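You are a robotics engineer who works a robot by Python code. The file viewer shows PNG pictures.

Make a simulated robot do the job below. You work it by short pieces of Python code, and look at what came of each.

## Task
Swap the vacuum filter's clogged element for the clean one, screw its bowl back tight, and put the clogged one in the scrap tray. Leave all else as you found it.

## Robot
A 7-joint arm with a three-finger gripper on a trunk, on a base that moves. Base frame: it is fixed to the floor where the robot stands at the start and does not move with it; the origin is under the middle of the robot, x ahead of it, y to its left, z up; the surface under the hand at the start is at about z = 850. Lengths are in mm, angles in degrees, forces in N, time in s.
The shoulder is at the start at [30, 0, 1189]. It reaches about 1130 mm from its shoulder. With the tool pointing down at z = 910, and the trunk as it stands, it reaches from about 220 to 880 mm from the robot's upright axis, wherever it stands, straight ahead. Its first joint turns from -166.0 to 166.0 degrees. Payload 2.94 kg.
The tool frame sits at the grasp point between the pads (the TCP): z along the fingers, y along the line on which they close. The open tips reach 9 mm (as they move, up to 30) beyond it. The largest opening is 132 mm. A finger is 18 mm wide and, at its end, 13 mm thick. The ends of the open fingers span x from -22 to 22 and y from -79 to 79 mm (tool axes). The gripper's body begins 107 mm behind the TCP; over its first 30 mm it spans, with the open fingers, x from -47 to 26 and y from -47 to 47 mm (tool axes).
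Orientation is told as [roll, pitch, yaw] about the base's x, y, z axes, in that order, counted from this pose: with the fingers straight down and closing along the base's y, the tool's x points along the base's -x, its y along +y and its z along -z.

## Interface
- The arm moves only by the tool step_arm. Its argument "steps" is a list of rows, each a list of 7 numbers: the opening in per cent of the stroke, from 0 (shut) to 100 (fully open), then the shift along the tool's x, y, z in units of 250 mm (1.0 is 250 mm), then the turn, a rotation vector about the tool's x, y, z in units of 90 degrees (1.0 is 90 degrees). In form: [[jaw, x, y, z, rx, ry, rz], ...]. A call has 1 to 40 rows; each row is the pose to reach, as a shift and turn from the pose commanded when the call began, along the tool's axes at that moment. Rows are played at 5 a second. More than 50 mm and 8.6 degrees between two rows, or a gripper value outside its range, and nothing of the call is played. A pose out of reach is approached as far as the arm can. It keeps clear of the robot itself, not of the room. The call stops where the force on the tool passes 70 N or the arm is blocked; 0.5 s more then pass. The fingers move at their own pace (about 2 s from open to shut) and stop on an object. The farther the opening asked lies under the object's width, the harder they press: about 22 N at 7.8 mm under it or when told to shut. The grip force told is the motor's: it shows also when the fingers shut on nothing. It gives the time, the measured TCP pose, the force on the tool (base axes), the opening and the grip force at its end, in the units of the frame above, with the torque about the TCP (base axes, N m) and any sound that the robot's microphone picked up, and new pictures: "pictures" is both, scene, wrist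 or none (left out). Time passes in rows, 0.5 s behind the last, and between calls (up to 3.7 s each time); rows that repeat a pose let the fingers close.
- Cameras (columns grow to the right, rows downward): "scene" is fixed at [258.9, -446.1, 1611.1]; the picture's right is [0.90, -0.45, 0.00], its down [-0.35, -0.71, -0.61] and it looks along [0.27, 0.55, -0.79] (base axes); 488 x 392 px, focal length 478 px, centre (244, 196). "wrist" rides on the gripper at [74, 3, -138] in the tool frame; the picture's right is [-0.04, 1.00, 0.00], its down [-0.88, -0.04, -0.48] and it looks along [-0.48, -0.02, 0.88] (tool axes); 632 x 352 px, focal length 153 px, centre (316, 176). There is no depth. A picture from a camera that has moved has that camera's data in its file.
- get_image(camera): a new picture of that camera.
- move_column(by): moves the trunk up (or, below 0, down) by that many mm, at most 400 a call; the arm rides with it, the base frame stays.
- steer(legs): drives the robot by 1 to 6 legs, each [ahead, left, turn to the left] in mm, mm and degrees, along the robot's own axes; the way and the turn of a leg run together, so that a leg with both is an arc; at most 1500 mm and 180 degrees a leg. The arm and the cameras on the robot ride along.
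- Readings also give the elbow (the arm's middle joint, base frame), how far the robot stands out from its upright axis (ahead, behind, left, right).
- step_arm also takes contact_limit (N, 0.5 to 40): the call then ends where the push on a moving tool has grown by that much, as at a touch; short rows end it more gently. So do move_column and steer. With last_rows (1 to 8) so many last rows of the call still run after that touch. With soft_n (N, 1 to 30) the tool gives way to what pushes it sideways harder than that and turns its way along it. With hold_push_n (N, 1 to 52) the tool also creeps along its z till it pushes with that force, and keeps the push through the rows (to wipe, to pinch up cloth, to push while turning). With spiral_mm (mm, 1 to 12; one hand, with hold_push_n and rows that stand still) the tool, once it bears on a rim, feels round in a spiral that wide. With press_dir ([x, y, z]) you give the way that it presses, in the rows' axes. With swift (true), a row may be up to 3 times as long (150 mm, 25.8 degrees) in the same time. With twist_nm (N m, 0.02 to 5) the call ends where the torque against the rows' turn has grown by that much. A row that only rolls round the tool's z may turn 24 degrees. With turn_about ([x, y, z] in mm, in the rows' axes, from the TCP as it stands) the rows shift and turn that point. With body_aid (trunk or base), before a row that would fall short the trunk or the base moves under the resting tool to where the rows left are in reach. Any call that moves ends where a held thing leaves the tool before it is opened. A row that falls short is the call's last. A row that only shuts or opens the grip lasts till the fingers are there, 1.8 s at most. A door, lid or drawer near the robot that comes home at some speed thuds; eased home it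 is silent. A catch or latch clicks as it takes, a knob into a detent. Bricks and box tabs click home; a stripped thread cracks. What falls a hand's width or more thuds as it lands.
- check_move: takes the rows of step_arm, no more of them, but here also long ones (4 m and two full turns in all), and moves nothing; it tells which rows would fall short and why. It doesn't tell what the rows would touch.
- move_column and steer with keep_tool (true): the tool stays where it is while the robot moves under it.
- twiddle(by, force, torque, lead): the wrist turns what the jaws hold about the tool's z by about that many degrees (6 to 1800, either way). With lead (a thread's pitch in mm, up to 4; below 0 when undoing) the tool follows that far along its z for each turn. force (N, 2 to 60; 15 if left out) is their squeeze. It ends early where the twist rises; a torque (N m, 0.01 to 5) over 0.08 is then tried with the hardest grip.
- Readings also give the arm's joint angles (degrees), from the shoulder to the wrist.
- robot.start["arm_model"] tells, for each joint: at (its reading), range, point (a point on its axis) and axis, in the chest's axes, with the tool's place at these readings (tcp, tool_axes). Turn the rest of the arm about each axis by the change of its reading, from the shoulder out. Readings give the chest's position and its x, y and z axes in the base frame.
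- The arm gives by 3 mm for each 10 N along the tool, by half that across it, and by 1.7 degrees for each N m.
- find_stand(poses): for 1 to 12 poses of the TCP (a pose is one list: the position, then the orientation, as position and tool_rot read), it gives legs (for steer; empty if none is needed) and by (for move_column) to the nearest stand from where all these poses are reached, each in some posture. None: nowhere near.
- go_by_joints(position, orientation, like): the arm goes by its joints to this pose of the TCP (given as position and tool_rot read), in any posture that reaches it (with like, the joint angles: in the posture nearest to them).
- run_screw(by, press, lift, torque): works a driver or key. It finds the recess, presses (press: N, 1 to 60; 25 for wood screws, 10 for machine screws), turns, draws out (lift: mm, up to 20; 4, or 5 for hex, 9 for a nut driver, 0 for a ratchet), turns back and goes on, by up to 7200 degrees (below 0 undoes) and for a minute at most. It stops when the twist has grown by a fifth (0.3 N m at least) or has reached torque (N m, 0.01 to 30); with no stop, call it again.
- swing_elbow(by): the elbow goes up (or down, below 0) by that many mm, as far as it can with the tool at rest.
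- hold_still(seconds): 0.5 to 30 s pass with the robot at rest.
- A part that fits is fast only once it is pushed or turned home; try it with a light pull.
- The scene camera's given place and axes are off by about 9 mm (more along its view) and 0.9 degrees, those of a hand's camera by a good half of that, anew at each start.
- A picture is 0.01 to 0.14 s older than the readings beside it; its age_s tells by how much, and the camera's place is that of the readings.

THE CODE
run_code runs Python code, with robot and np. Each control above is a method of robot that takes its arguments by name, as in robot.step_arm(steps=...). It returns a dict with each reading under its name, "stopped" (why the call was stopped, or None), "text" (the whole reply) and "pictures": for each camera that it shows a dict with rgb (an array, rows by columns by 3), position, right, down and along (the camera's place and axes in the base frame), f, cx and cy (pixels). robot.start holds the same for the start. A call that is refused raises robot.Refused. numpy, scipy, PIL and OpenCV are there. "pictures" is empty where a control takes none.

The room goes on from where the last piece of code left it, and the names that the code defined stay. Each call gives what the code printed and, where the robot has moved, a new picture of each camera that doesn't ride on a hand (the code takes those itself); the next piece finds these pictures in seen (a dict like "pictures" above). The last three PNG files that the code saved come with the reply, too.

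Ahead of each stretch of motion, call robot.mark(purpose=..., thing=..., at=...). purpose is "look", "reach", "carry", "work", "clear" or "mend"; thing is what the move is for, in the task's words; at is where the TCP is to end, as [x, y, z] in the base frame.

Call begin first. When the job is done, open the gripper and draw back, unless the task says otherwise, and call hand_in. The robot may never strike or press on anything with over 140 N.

Request:
begin()

```text
The code runs in /workdir/runs/start0.
time_s: 0.0
position: [593.7, -15.8, 1100.2]
tool_rot: [-0.1, 0.1, 0.0]
wrist_force: [0.3, -0.2, -0.4]
moment: [-0.01, 0.0, -0.04]
grip_width: 131.9
gripper_force: 0.1
joint angles: [1.8, 15.3, 12.7, 98.2, 0.0, 53.6, -1.8]
elbow: [232.5, -4.1, 1582.0]
trunk travel left (down, up): [-253.0, 287.0]
robot x, y, heading: [0.2, -2.4, 0.1]
stands out: [646.0, 270.0, 274.0, 270.0]
chest position: [6.1, 1.2, 1189.1]
chest axes: [[1.0, 0.0, -0.0046], [0.0, 1.0, -0.0008], [0.0046, 0.0008, 1.0]]
at 0 s; pictures: scene
```

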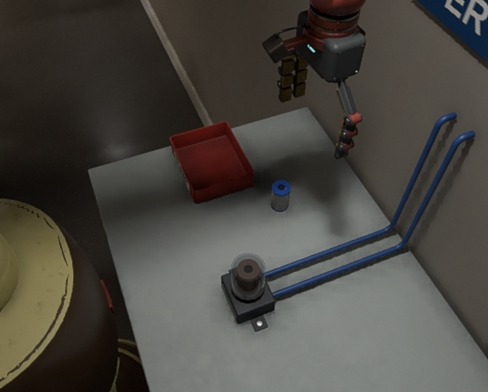

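```python
from PIL import Image
import json
print({k:v for k,v in robot.start.items() if k not in('pictures',)})
def save(p,name,s=1,box=None):
    im=Image.fromarray(np.asarray(p['rgb']).astype(np.uint8))
    if box: im=im.crop(box)
    im=im.resize((im.width*s,im.height*s),Image.BICUBIC); im.save(name)
r=robot.get_image(camera='scene'); S0=r['pictures']['scene']
r=robot.get_image(camera='wrist'); W0=r['pictures']['wrist']
print({k:v for k,v in S0.items() if k!='rgb'});print({k:v for k,v in W0.items() if k!='rgb'})
save(S0,'s.png',3); save(W0,'w.png',2); save(S0,'s2.png',6,(200,160,330,340))
```

```text
{'stopped': None, 'text': 'time_s: 0.0\nposition: [593.7, -15.8, 1100.2]\ntool_rot: [-0.1, 0.1, 0.0]\nwrist_force: [0.3, -0.2, -0.4]\nmoment: [-0.01, 0.0, -0.04]\ngrip_width: 131.9\ngripper_force: 0.1\njoint angles: [1.8, 15.3, 12.7, 98.2, 0.0, 53.6, -1.8]\nelbow: [232.5, -4.1, 1582.0]\ntrunk travel left (down, up): [-253.0, 287.0]\nrobot x, y, heading: [0.2, -2.4, 0.1]\nstands out: [646.0, 270.0, 274.0, 270.0]\nchest position: [6.1, 1.2, 1189.1]\nchest axes: [[1.0, 0.0, -0.0046], [0.0, 1.0, -0.0008], [0.0046, 0.0008, 1.0]]', 'time_s': 0.0, 'position': [593.7, -15.8, 1100.2], 'tool_rot': [-0.1, 0.1, 0.0], 'wrist_force': [0.3, -0.2, -0.4], 'moment': [-0.01, 0.0, -0.04], 'grip_width': 131.9, 'gripper_force': 0.1, 'joint angles': [1.8, 15.3, 12.7, 98.2, 0.0, 53.6, -1.8], 'elbow': [232.5, -4.1, 1582.0], 'trunk travel left (down, up)': [-253.0, 287.0], 'robot x, y, heading': [0.2, -2.4, 0.1], 'stands out': [646.0, 270.0, 274.0, 270.0], 'chest position': [6.1, 1.2, 1189.1], 'chest axes': [[1.0, 0.0, -0.0046], [0.0, 1.0, -0.0008], [0.0046, 0.0008, 1.0]], 'arm_model': {'at': [1.76, 15.33, 12.66, 98.24, 0.0, 53.55, -1.76], 'range': [[-164.0, 164.0], [-84.0, 118.0], [-26.0, 95.0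], [2.0, 147.0], [-164.0, 164.0], [-115.0, 115.0], [-172.0, 172.0]], 'point': [[25.4, -0.8, -176.8], [24.6, -1.0, 1.2], [82.7, -3.0, 217.1], [223.5, -7.5, 395.7], [354.7, -11.5, 351.7], [581.8, -18.3, 186.8], [582.3, -18.2, 116.8]], 'axis': [[0.0046, 0.0008, -1.0], [0.0307, 0.9995, 0.001], [0.0307, 0.9995, 0.001], [0.0307, 0.9995, 0.001], [0.8088, -0.0243, -0.5875], [0.0308, 0.9995, 0.001], [0.0081, 0.0007, -1.0]], 'slides': [False, False, False, False, False, False, False], 'tcp': [584.0, -18.1, -81.2], 'tool_axes': [[-1.0, 0.0, -0.0081], [0.0, 1.0, 0.0007], [0.0081, 0.0007, -1.0]]}}
{'position': array([ 258.9, -446.1, 1611.1]), 'right': array([ 0.8955, -0.445 ,  0.    ]), 'down': array([-0.3512, -0.7067, -0.6142]), 'along': array([ 0.2733,  0.55  , -0.7892]), 'f': 477.6, 'cx': 244.0, 'cy': 196.0, 'age_s': 0.103}
{'position': array([ 518.5,  -13.3, 1238.6]), 'right': array([4.370e-02, 9.991e-01, 1.000e-04]), 'down': array([ 0.8792, -0.0385,  0.4749]), 'along': array([ 0.4745, -0.0207, -0.8801]), 'f': 153.2, 'cx': 316.0, 'cy': 176.0, 'age_s': 0.024}
at 0 s; pictures: s.png, w.png, s2.png
```

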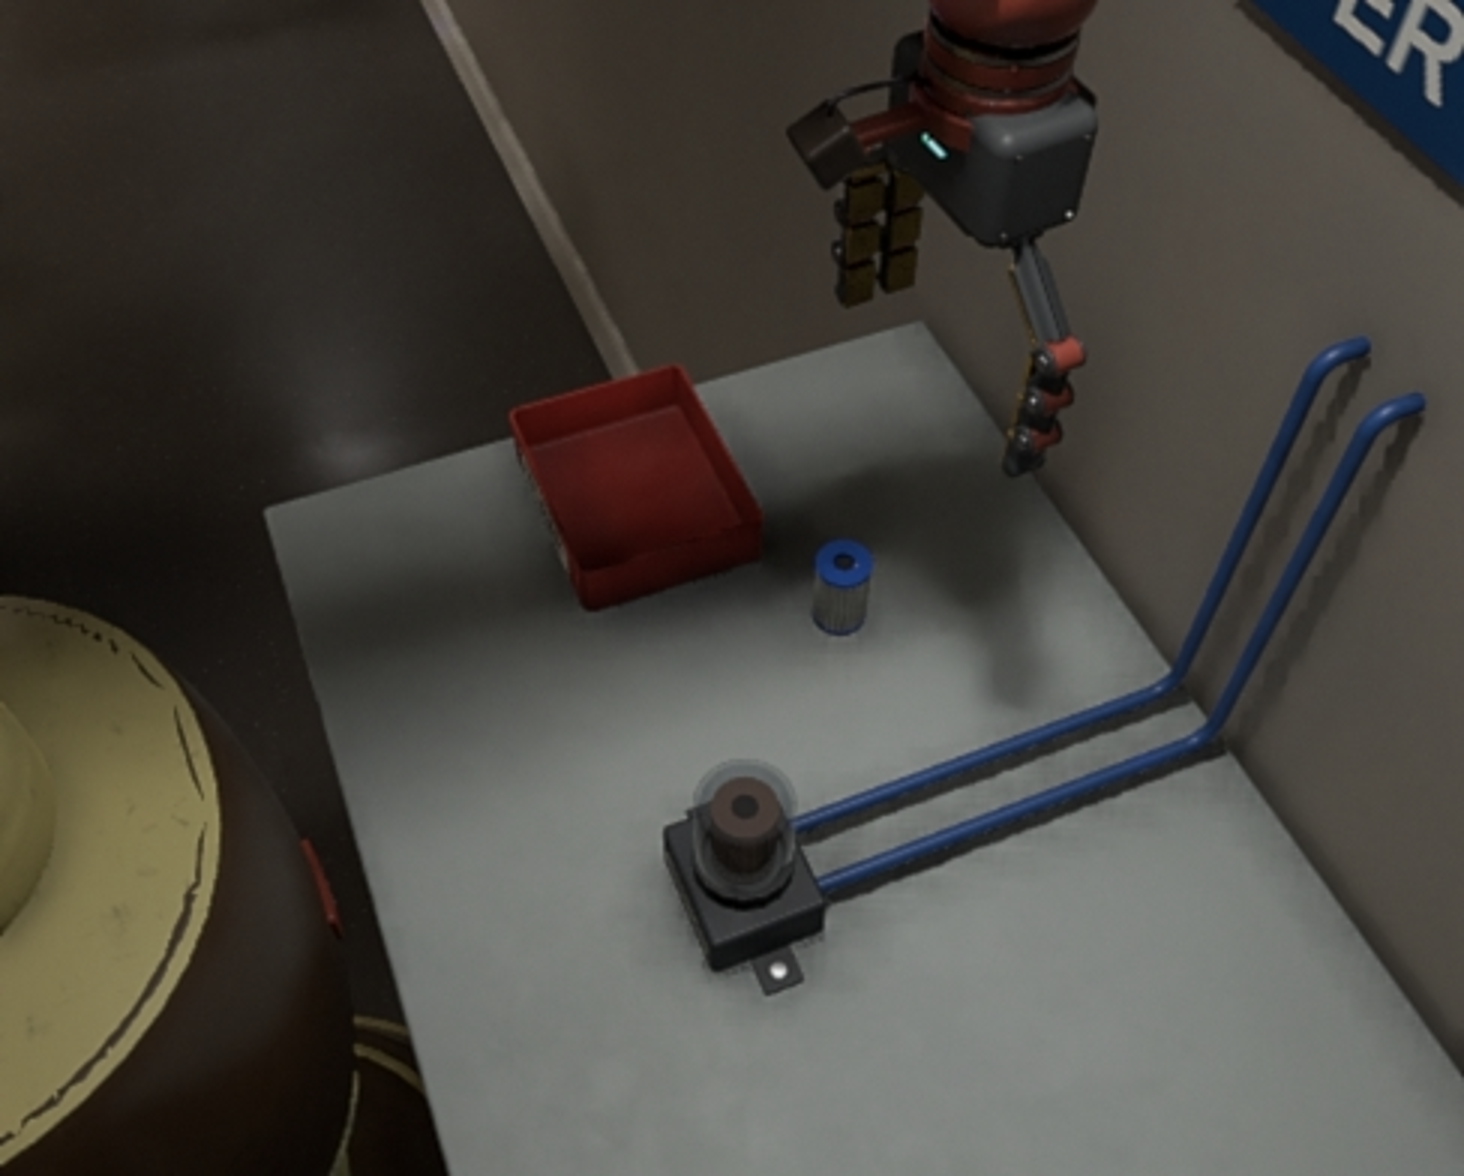

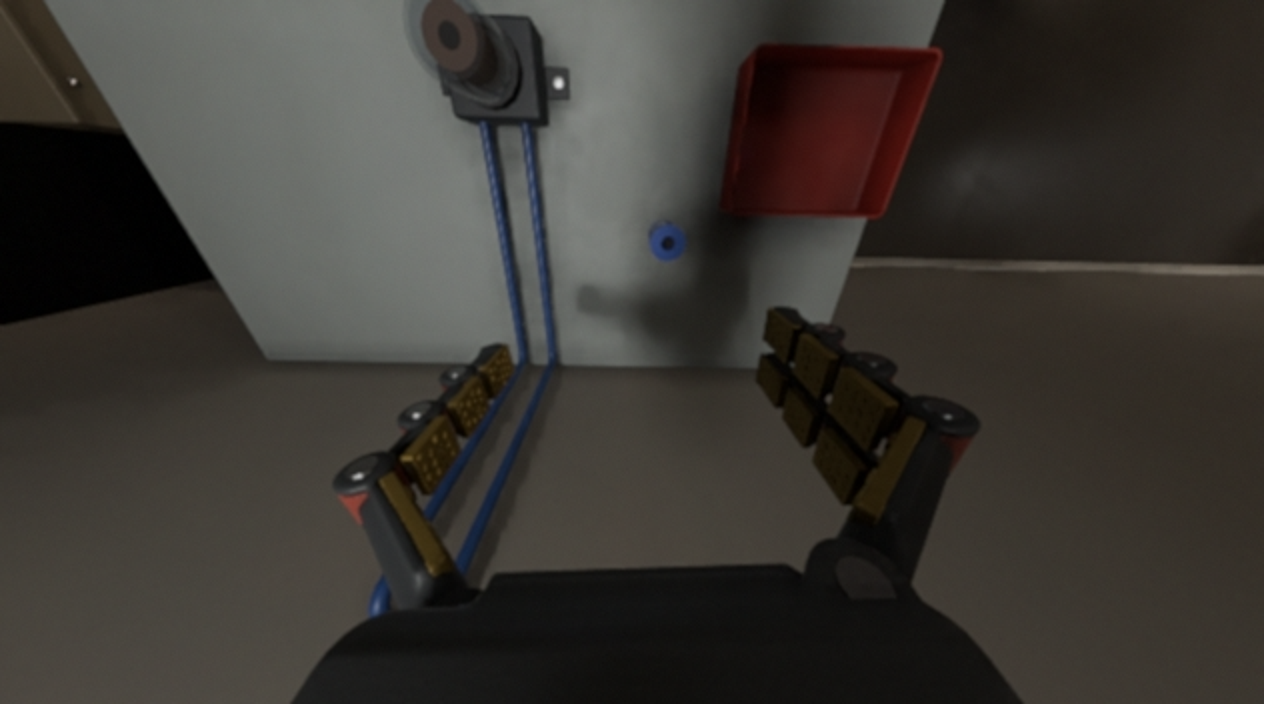

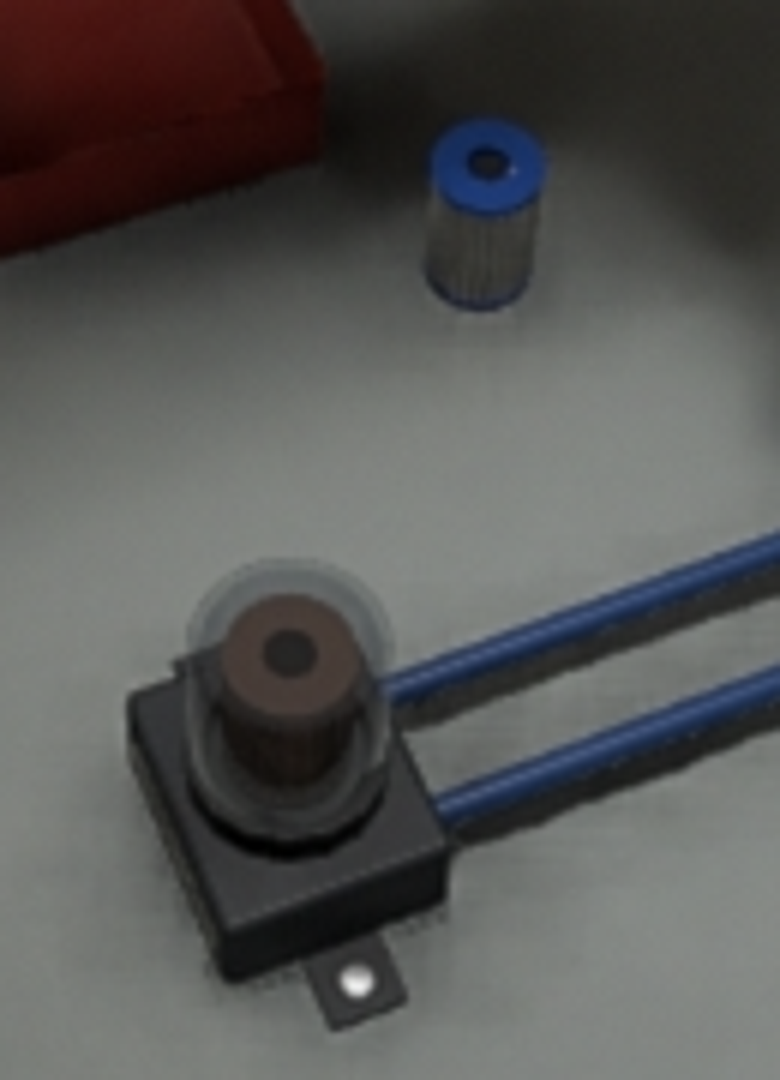

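```python
def avg(cam,n=6):
    ps=[robot.get_image(camera=cam)['pictures'][cam] for _ in range(n)]
    p=dict(ps[-1]); p['rgb']=np.mean([np.asarray(q['rgb'],float) for q in ps],0); return p
def ray(p,u,v):
    d=p['along']+p['right']*(u-p['cx'])/p['f']+p['down']*(v-p['cy'])/p['f']; return np.array(p['position'],float),d/np.linalg.norm(d)
def onz(p,u,v,z):
    o,d=ray(p,u,v); return o+d*(z-o[2])/d[2]
def proj(p,X):
    d=np.asarray(X,float)-p['position']; z=d@p['along']; return np.stack([p['cx']+p['f']*(d@p['right'])/z,p['cy']+p['f']*(d@p['down'])/z],-1)
def tri(*obs):
    A=np.zeros((3,3));b=np.zeros(3);rs=[]
    for p,u,v in obs:
        o,d=ray(p,u,v);M=np.eye(3)-np.outer(d,d);A+=M;b+=M@o;rs.append((o,M))
    X=np.linalg.solve(A,b); return X.round(1),[round(float(np.linalg.norm(M@(X-o))),1) for o,M in rs]
def save(p,name,s=1,box=None,g=1.0):
    a=np.clip(255*(np.asarray(p['rgb'],float)/255)**g,0,255)
    im=Image.fromarray(a.astype(np.uint8))
    if box: im=im.crop(box)
    im=im.resize((im.width*s,im.height*s),Image.BICUBIC); im.save(name)
S0=avg('scene');W0=avg('wrist')
print('old top',tri((S0,248.3,268.9),(W0,224.5,17.5)))
print('new top',tri((S0,281.3,187.0),(W0,334,121.5)))
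print('new bottom',onz(S0,279.8,204,850))
for u,v in [(511,412),(678,366),(762,513),(578,566)]: print(onz(S0,u/3,v/3,895))
print('tray',tri((S0,511/3,412/3),(W0,470,25)),tri((S0,678/3,366/3),(W0,441,108.5)),tri((S0,762/3,513/3),(W0,361,106)))
print('table corner', tri((S0,922/3,321/3),(W0,410,185)))
save(S0,'s2.png',10,(210,240,290,340),0.7); save(W0,'w.png',10,(190,0,300,75),0.7); save(W0,'w2.png',10,(305,95,365,145),0.7)
```

```text
old top (array([ 426.1, -127.1,  966.9]), [1.2, 1.2])
new top (array([567.9,  19.9, 925.3]), [0.5, 0.5])
new bottom [577.37891971  34.46741536 850.        ]
[437.80126967 261.66563147 895.        ]
[562.2112564  251.66857598 895.        ]
[552.54188402 100.32775326 895.        ]
[426.44583455 112.88088339 895.        ]
tray (array([433.3, 235.9, 915.8]), [3.9, 3.9]) (array([554. , 229.1, 915.9]), [1.9, 1.9]) (array([539.7,  69.5, 932.7]), [3.3, 3.3])
table corner (array([774.4, 257.8, 847.6]), [1.8, 1.8])
at 0 s; pictures: s2.png, w.png, w2.png
```

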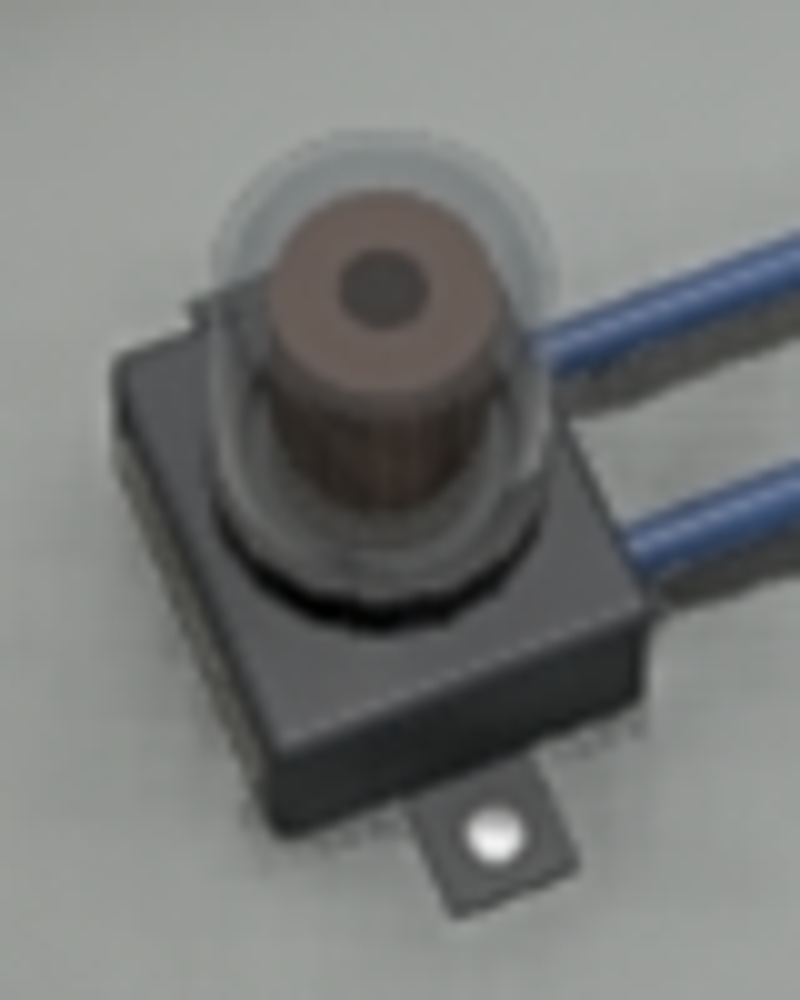

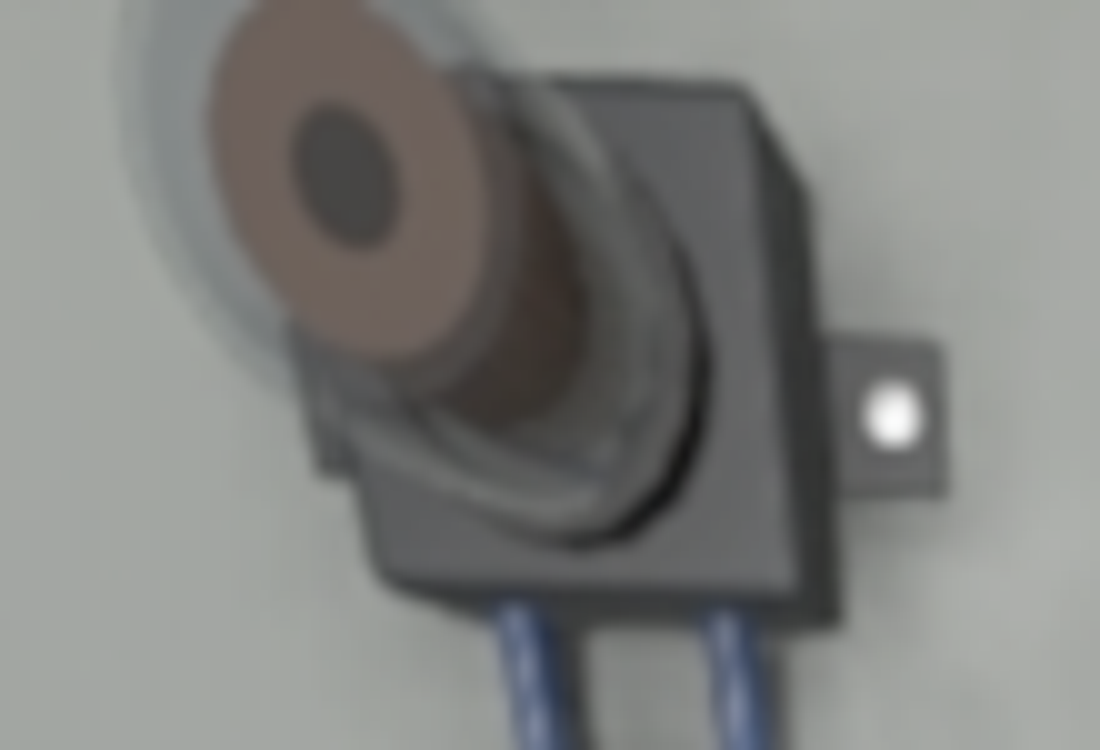

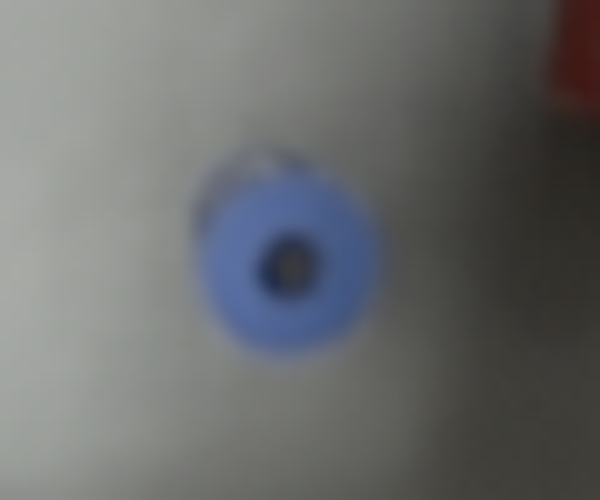

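```python
print('blk -x+y',tri((S0,221.3,276),(W0,264.7,8.3)))
print('blk +x-y',tri((S0,274.5,300.5),(W0,228.3,57.8)))
for z in (885,890,895):
    print(z,[onz(S0,u,v,z).round(1) for u,v in [(221.3,276),(238,315.5),(274.5,300.5)]],[onz(W0,u,v,z).round(1) for u,v in [(264.7,8.3),(269.7,59),(228.3,57.8)]])
print('bolt',onz(S0,259.6,323.4,855),onz(W0,279.3,41.4,855))
print('blk bottom',onz(S0,238.5,323.8,850),onz(S0,274,310,850),onz(W0,270.7,19,850),onz(W0,274,62.8,850))
def dia(p,X,px): return px*((np.array(X)-p['position'])@p['along'])/p['f']
print('bowl',dia(S0,[426,-127,975],34.7),'elem',dia(S0,[426,-127,967],23.3),'hole',dia(S0,[426,-127,967],9),'new',dia(S0,[568,20,925],19.3),dia(W0,[568,20,925],18.3))
save(S0,'s2.png',12,(255,170,305,220),0.7); save(S0,'s.png',8,(260,30,380,170),0.6)
```

```text
blk -x+y (array([396.6, -87.6, 902.7]), [1.5, 1.5])
blk +x-y (array([ 455.2, -164.8,  901.3]), [1.6, 1.6])
885 [array([398.8, -77.6, 885. ]), array([ 393. , -154.4,  885. ]), array([ 458.3, -157.6,  885. ])] [array([391.6, -92.4, 885. ]), array([458.7, -96.7, 885. ]), array([ 453.6, -173. ,  885. ])]
890 [array([397.9, -80.1, 890. ]), array([ 392.1, -156.4,  890. ]), array([ 456.9, -159.6,  890. ])] [array([393.4, -91.3, 890. ]), array([459.6, -95.6, 890. ]), array([ 454.5, -170.7,  890. ])]
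895 [array([396.9, -82.6, 895. ]), array([ 391.2, -158.4,  895. ]), array([ 455.6, -161.6,  895. ])] [array([395.2, -90.1, 895. ]), array([460.4, -94.4, 895. ]), array([ 455.4, -168.5,  895. ])]
bolt [ 424.60641693 -170.84276269  855.        ] [427.30615416 -80.18627436 855.        ]
blk bottom [ 393.79973318 -153.95252142  850.        ] [ 458.74722965 -158.70628295  850.        ] [393.56497144 -91.9607901  850.        ] [459.43048893 -97.31773895 850.        ]
bowl 52.54285842755444 elem 35.588952250837515 hole 13.74680559045226 new 35.65416979690117 35.691904308093996
at 0 s; pictures: s2.png, s.png
```

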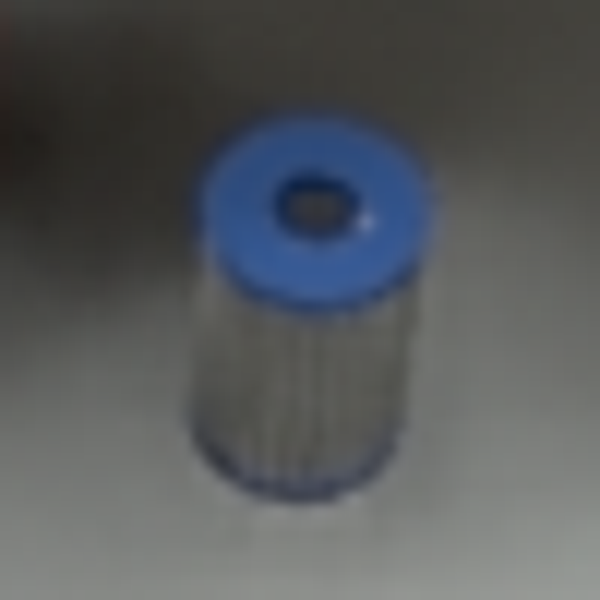

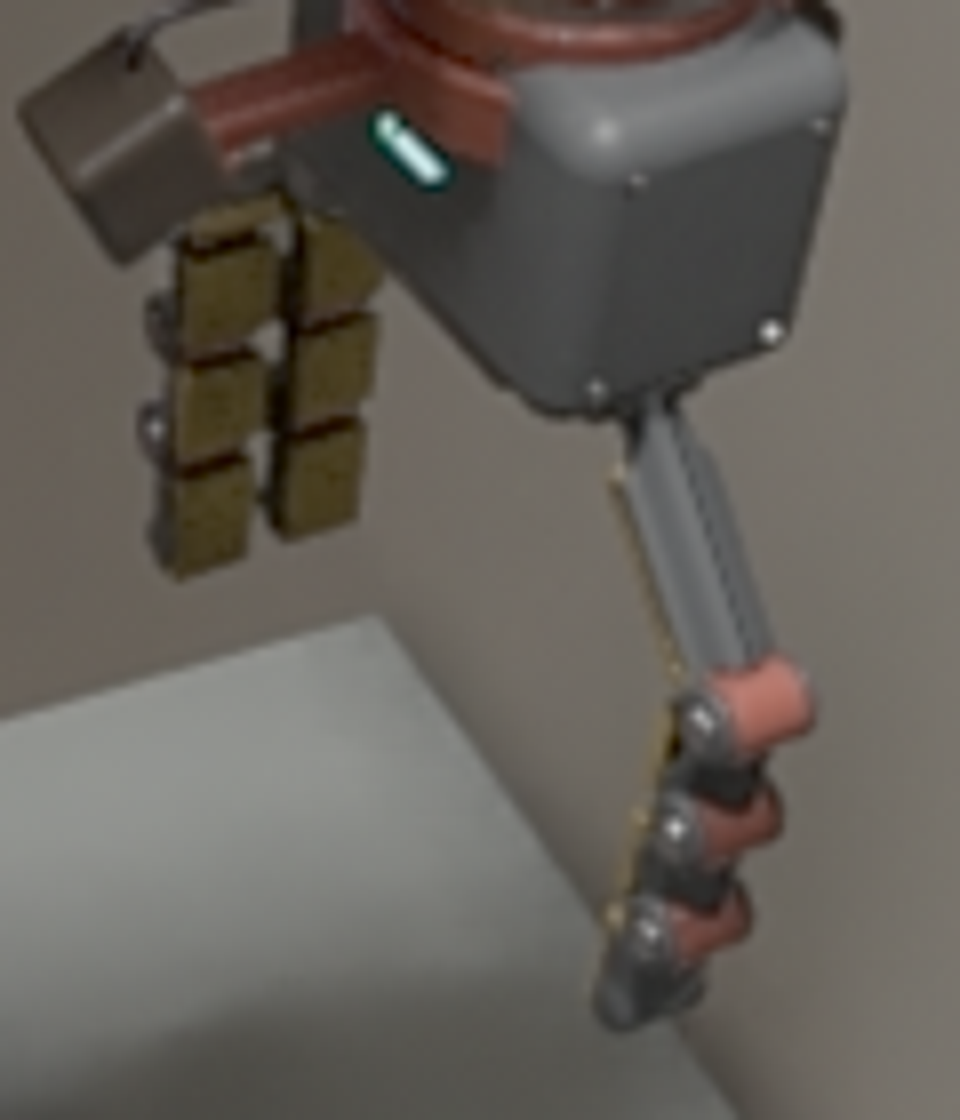

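```python
from scipy.spatial.transform import Rotation as Rot, Slerp
R0=np.diag([-1.,1,-1])
def Rof(rpy): return Rot.from_euler('xyz',rpy,degrees=True).as_matrix()@R0
state={'r':robot.start,'jaw':100.0}
def show(r):
    print({k:r.get(k) for k in ('stopped','time_s','position','tool_rot','wrist_force','moment','grip_width','gripper_force','joint angles')})
    known=('time_s','position','tool_rot','wrist_force','moment','grip_width','gripper_force','joint angles','elbow','trunk travel','robot x','stands out','chest')
    for l in r['text'].split('\n'):
        if not l.startswith(known): print('  >',l)
def upd(r,pr=True):
    state['r']=r
    if pr: show(r)
    return r
def rows_for(way,yaw=None,jaw=None,v=36,w=8.0,rpy=None,hold=0,jaw_span=(0,1),rot_span=(0,1),blend=25,ease=True):
    r=state['r'];p0=np.array(r['position'],float);Ra=Rof(r['tool_rot'])
    Rb=Rof(rpy) if rpy is not None else (Ra if yaw is None else Rof([0,0,yaw]))
    pts=[p0]+[np.array(q,float) for q in way]
    P=[pts[0]]
    for i in range(1,len(pts)-1):
        a,b,c=pts[i-1],pts[i],pts[i+1]
        k=min(blend,np.linalg.norm(b-a)/2,np.linalg.norm(c-b)/2)
        s=b+(a-b)/np.linalg.norm(a-b)*k;e=b+(c-b)/np.linalg.norm(c-b)*k
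        for t in np.linspace(0,1,9): P.append((1-t)**2*s+2*t*(1-t)*b+t*t*e)
    P.append(pts[-1]);P=np.array(P)
    L=np.r_[0,np.cumsum(np.linalg.norm(np.diff(P,axis=0),axis=1))]
    rv=Rot.from_matrix(Ra.T@Rb).as_rotvec(degrees=True)
    pk=1.3 if ease else 1.0
    n=int(max(1,np.ceil(pk*L[-1]/v),np.ceil(pk*np.linalg.norm(rv)/w/(rot_span[1]-rot_span[0]))))
    j0=state['jaw'];j1=j0 if jaw is None else jaw
    rows=[]
    for i in range(1,n+1):
        t=i/n; s=(0.4*t+0.6*(3*t*t-2*t**3)) if ease else t
        p=np.array([np.interp(s*L[-1],L,P[:,k]) for k in range(3)])
        fj=np.clip((s-jaw_span[0])/(jaw_span[1]-jaw_span[0]),0,1);fr=np.clip((s-rot_span[0])/(rot_span[1]-rot_span[0]),0,1)
        rows.append([float(j0+(j1-j0)*fj)]+[float(x) for x in Ra.T@(p-p0)/250]+[float(x) for x in rv*fr/90])
    rows+= [rows[-1]]*hold
    return rows
def go(way,step={},**k):
    rows=rows_for(way,**k); r=robot.step_arm(steps=rows,**step); state['jaw']=rows[-1][0]; return upd(r)
def pct(mm): return mm/132*100
def wpic(n=6):
    p=avg('wrist',n);p['tcp']=np.array(state['r']['position'],float);p['R']=Rof(state['r']['tool_rot']);p['grip']=state['r']['grip_width'];return p
W0['tcp']=np.array(robot.start['position']);W0['R']=Rof(robot.start['tool_rot'])
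robot.mark(purpose='reach',thing='filter bowl',at=[426,-127,1020])
go([[426,-127,1020]],yaw=0,jaw=pct(76),hold=1)
W1=wpic();S1=avg('scene')
save(W1,'w.png',2,None,0.7);save(W1,'w2.png',8,(256,90,376,220),0.7);save(S1,'s.png',5,(160,140,340,340),0.7)
```

```text
{'stopped': None, 'time_s': 3.0, 'position': [425.1, -127.5, 1020.8], 'tool_rot': [0.0, -0.1, 0.0], 'wrist_force': [0.3, 0.0, 0.1], 'moment': [-0.04, -0.01, 0.0], 'grip_width': 76.3, 'gripper_force': 0.0, 'joint angles': [18.3, 1.8, 21.9, 120.2, 0.4, 35.9, -18.6]}
  > joints allow a turn about the tool's z of: [190.0, -150.0]
at 3 s; pictures: scene, w.png, w2.png, s.png
```

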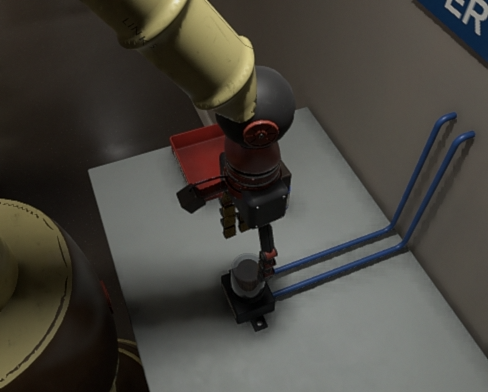

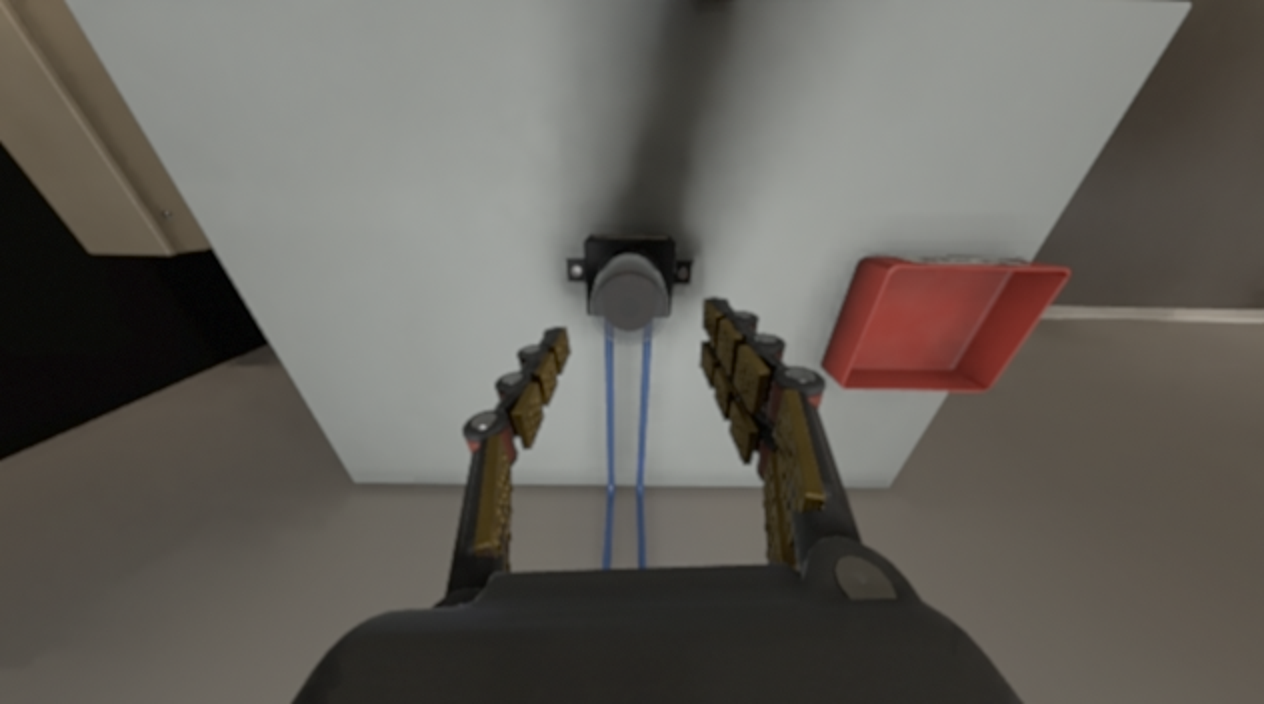

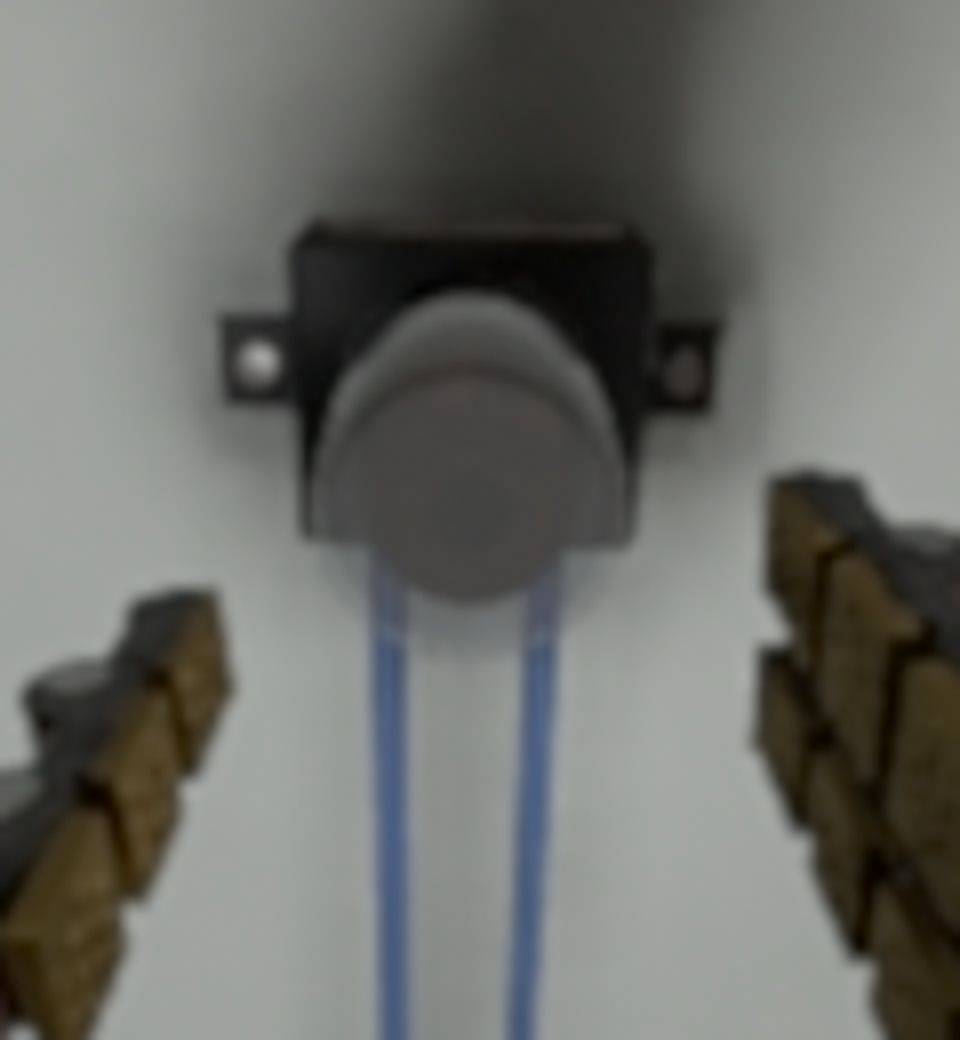

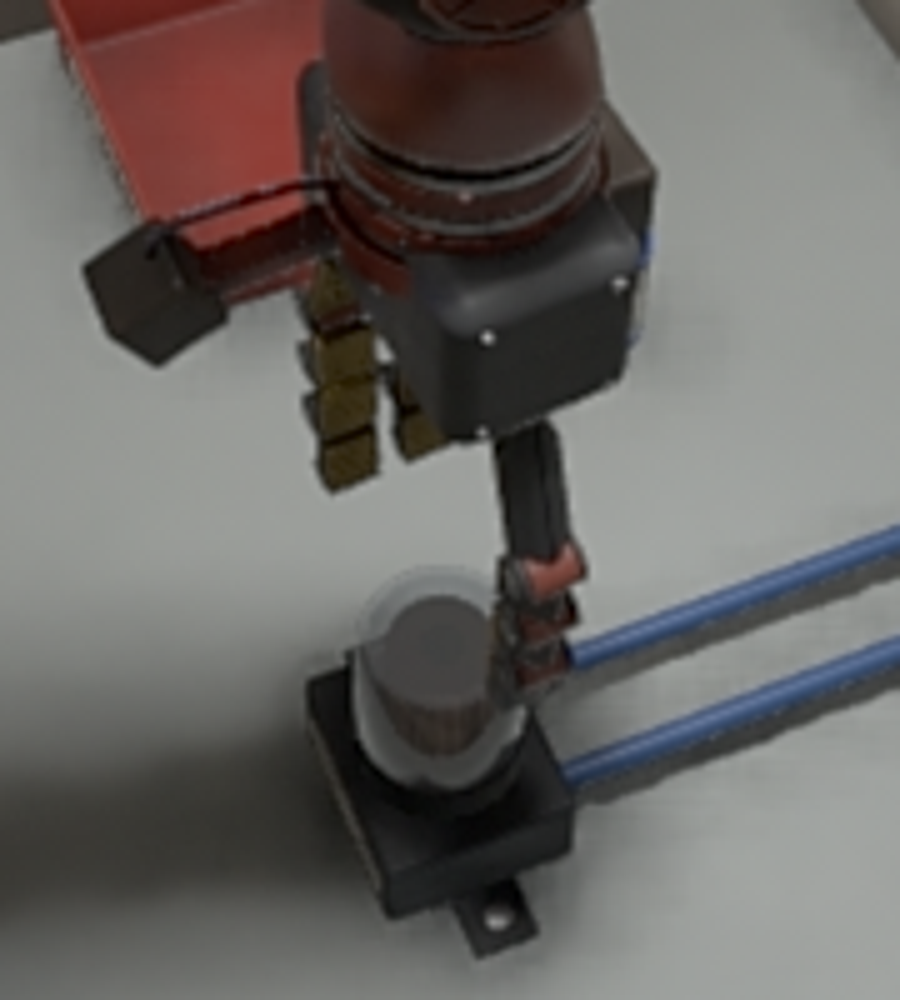

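```python
from PIL import ImageDraw
def sheet(items,name,h=12,s=12,g=0.7,cols=5):
    n=len(items);w=2*h*s;rows=(n+cols-1)//cols
    out=Image.new('RGB',(cols*(w+4),rows*(w+4)))
    for i,(lab,p,u,v) in enumerate(items):
        a=np.clip(255*(np.asarray(p['rgb'],float)/255)**g,0,255).astype(np.uint8)
        im=Image.fromarray(a).transform((w,w),Image.EXTENT,(u-h,v-h,u+h,v+h),Image.BICUBIC)
        d=ImageDraw.Draw(im);c=w/2
        for a_,b_ in [((c-30,c),(c-8,c)),((c+8,c),(c+30,c)),((c,c-30),(c,c-8)),((c,c+8),(c,c+30))]: d.line([a_,b_],fill=(0,255,0))
        d.point((c,c),fill=(0,255,0)); d.text((3,3),f'{lab} {u:.1f},{v:.1f}',fill=(255,255,0))
        out.paste(im,((i%cols)*(w+4),(i//cols)*(w+4)))
    out.save(name)
cams={'S0':S0,'S1':S1,'W0':W0,'W1':W1}
obs={'boltm':{'S0':(259.6,323.4),'W1':(288.25,135.25)},'boltp':{'W0':(279.3,41.4),'W1':(341.4,136)},
'b_mp':{'S0':(221.3,276),'W0':(264.7,8.3),'W1':(337.9,120.6)},'b_mm':{'S0':(238,315.5),'W1':(292.3,120.1)},
'b_pm':{'S0':(274.5,300.5),'W0':(228.3,57.8),'W1':(294,157.9)},'b_pp':{'W0':(269.7,59),'W1':(335.2,158.4)},
'old':{'S0':(248.3,268.9),'W0':(224.5,17.5),'W1':(314.4,152.9)},'new':{'S0':(281.4,187.2),'W0':(334,121.5)},
't_pp':{'S0':(307.3,107),'W1':(445.5,244)},'t_mp':{'S0':(88,170.3),'W1':(595,1.5)},'t_pm':{'W0':(133,179.5),'W1':(177,241)},
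'r_mp':{'S0':(170.3,137.3),'W0':(470,25),'W1':(535,134.5)},'r_pp':{'S0':(226,122),'W0':(441,108.5),'W1':(494,194.5)},'r_pm':{'S0':(254,171),'W0':(361,106),'W1':(421.5,193)}}
sheet([(k+c,cams[c],*uv) for k,d in obs.items() for c,uv in d.items()],'a.png',h=10,s=11,cols=7)
save(W1,'w.png',10,(260,140,380,210),0.6);save(W0,'w2.png',7,(230,145,420,215),0.6)
```

```text
at 3 s; pictures: a.png, w.png, w2.png
```

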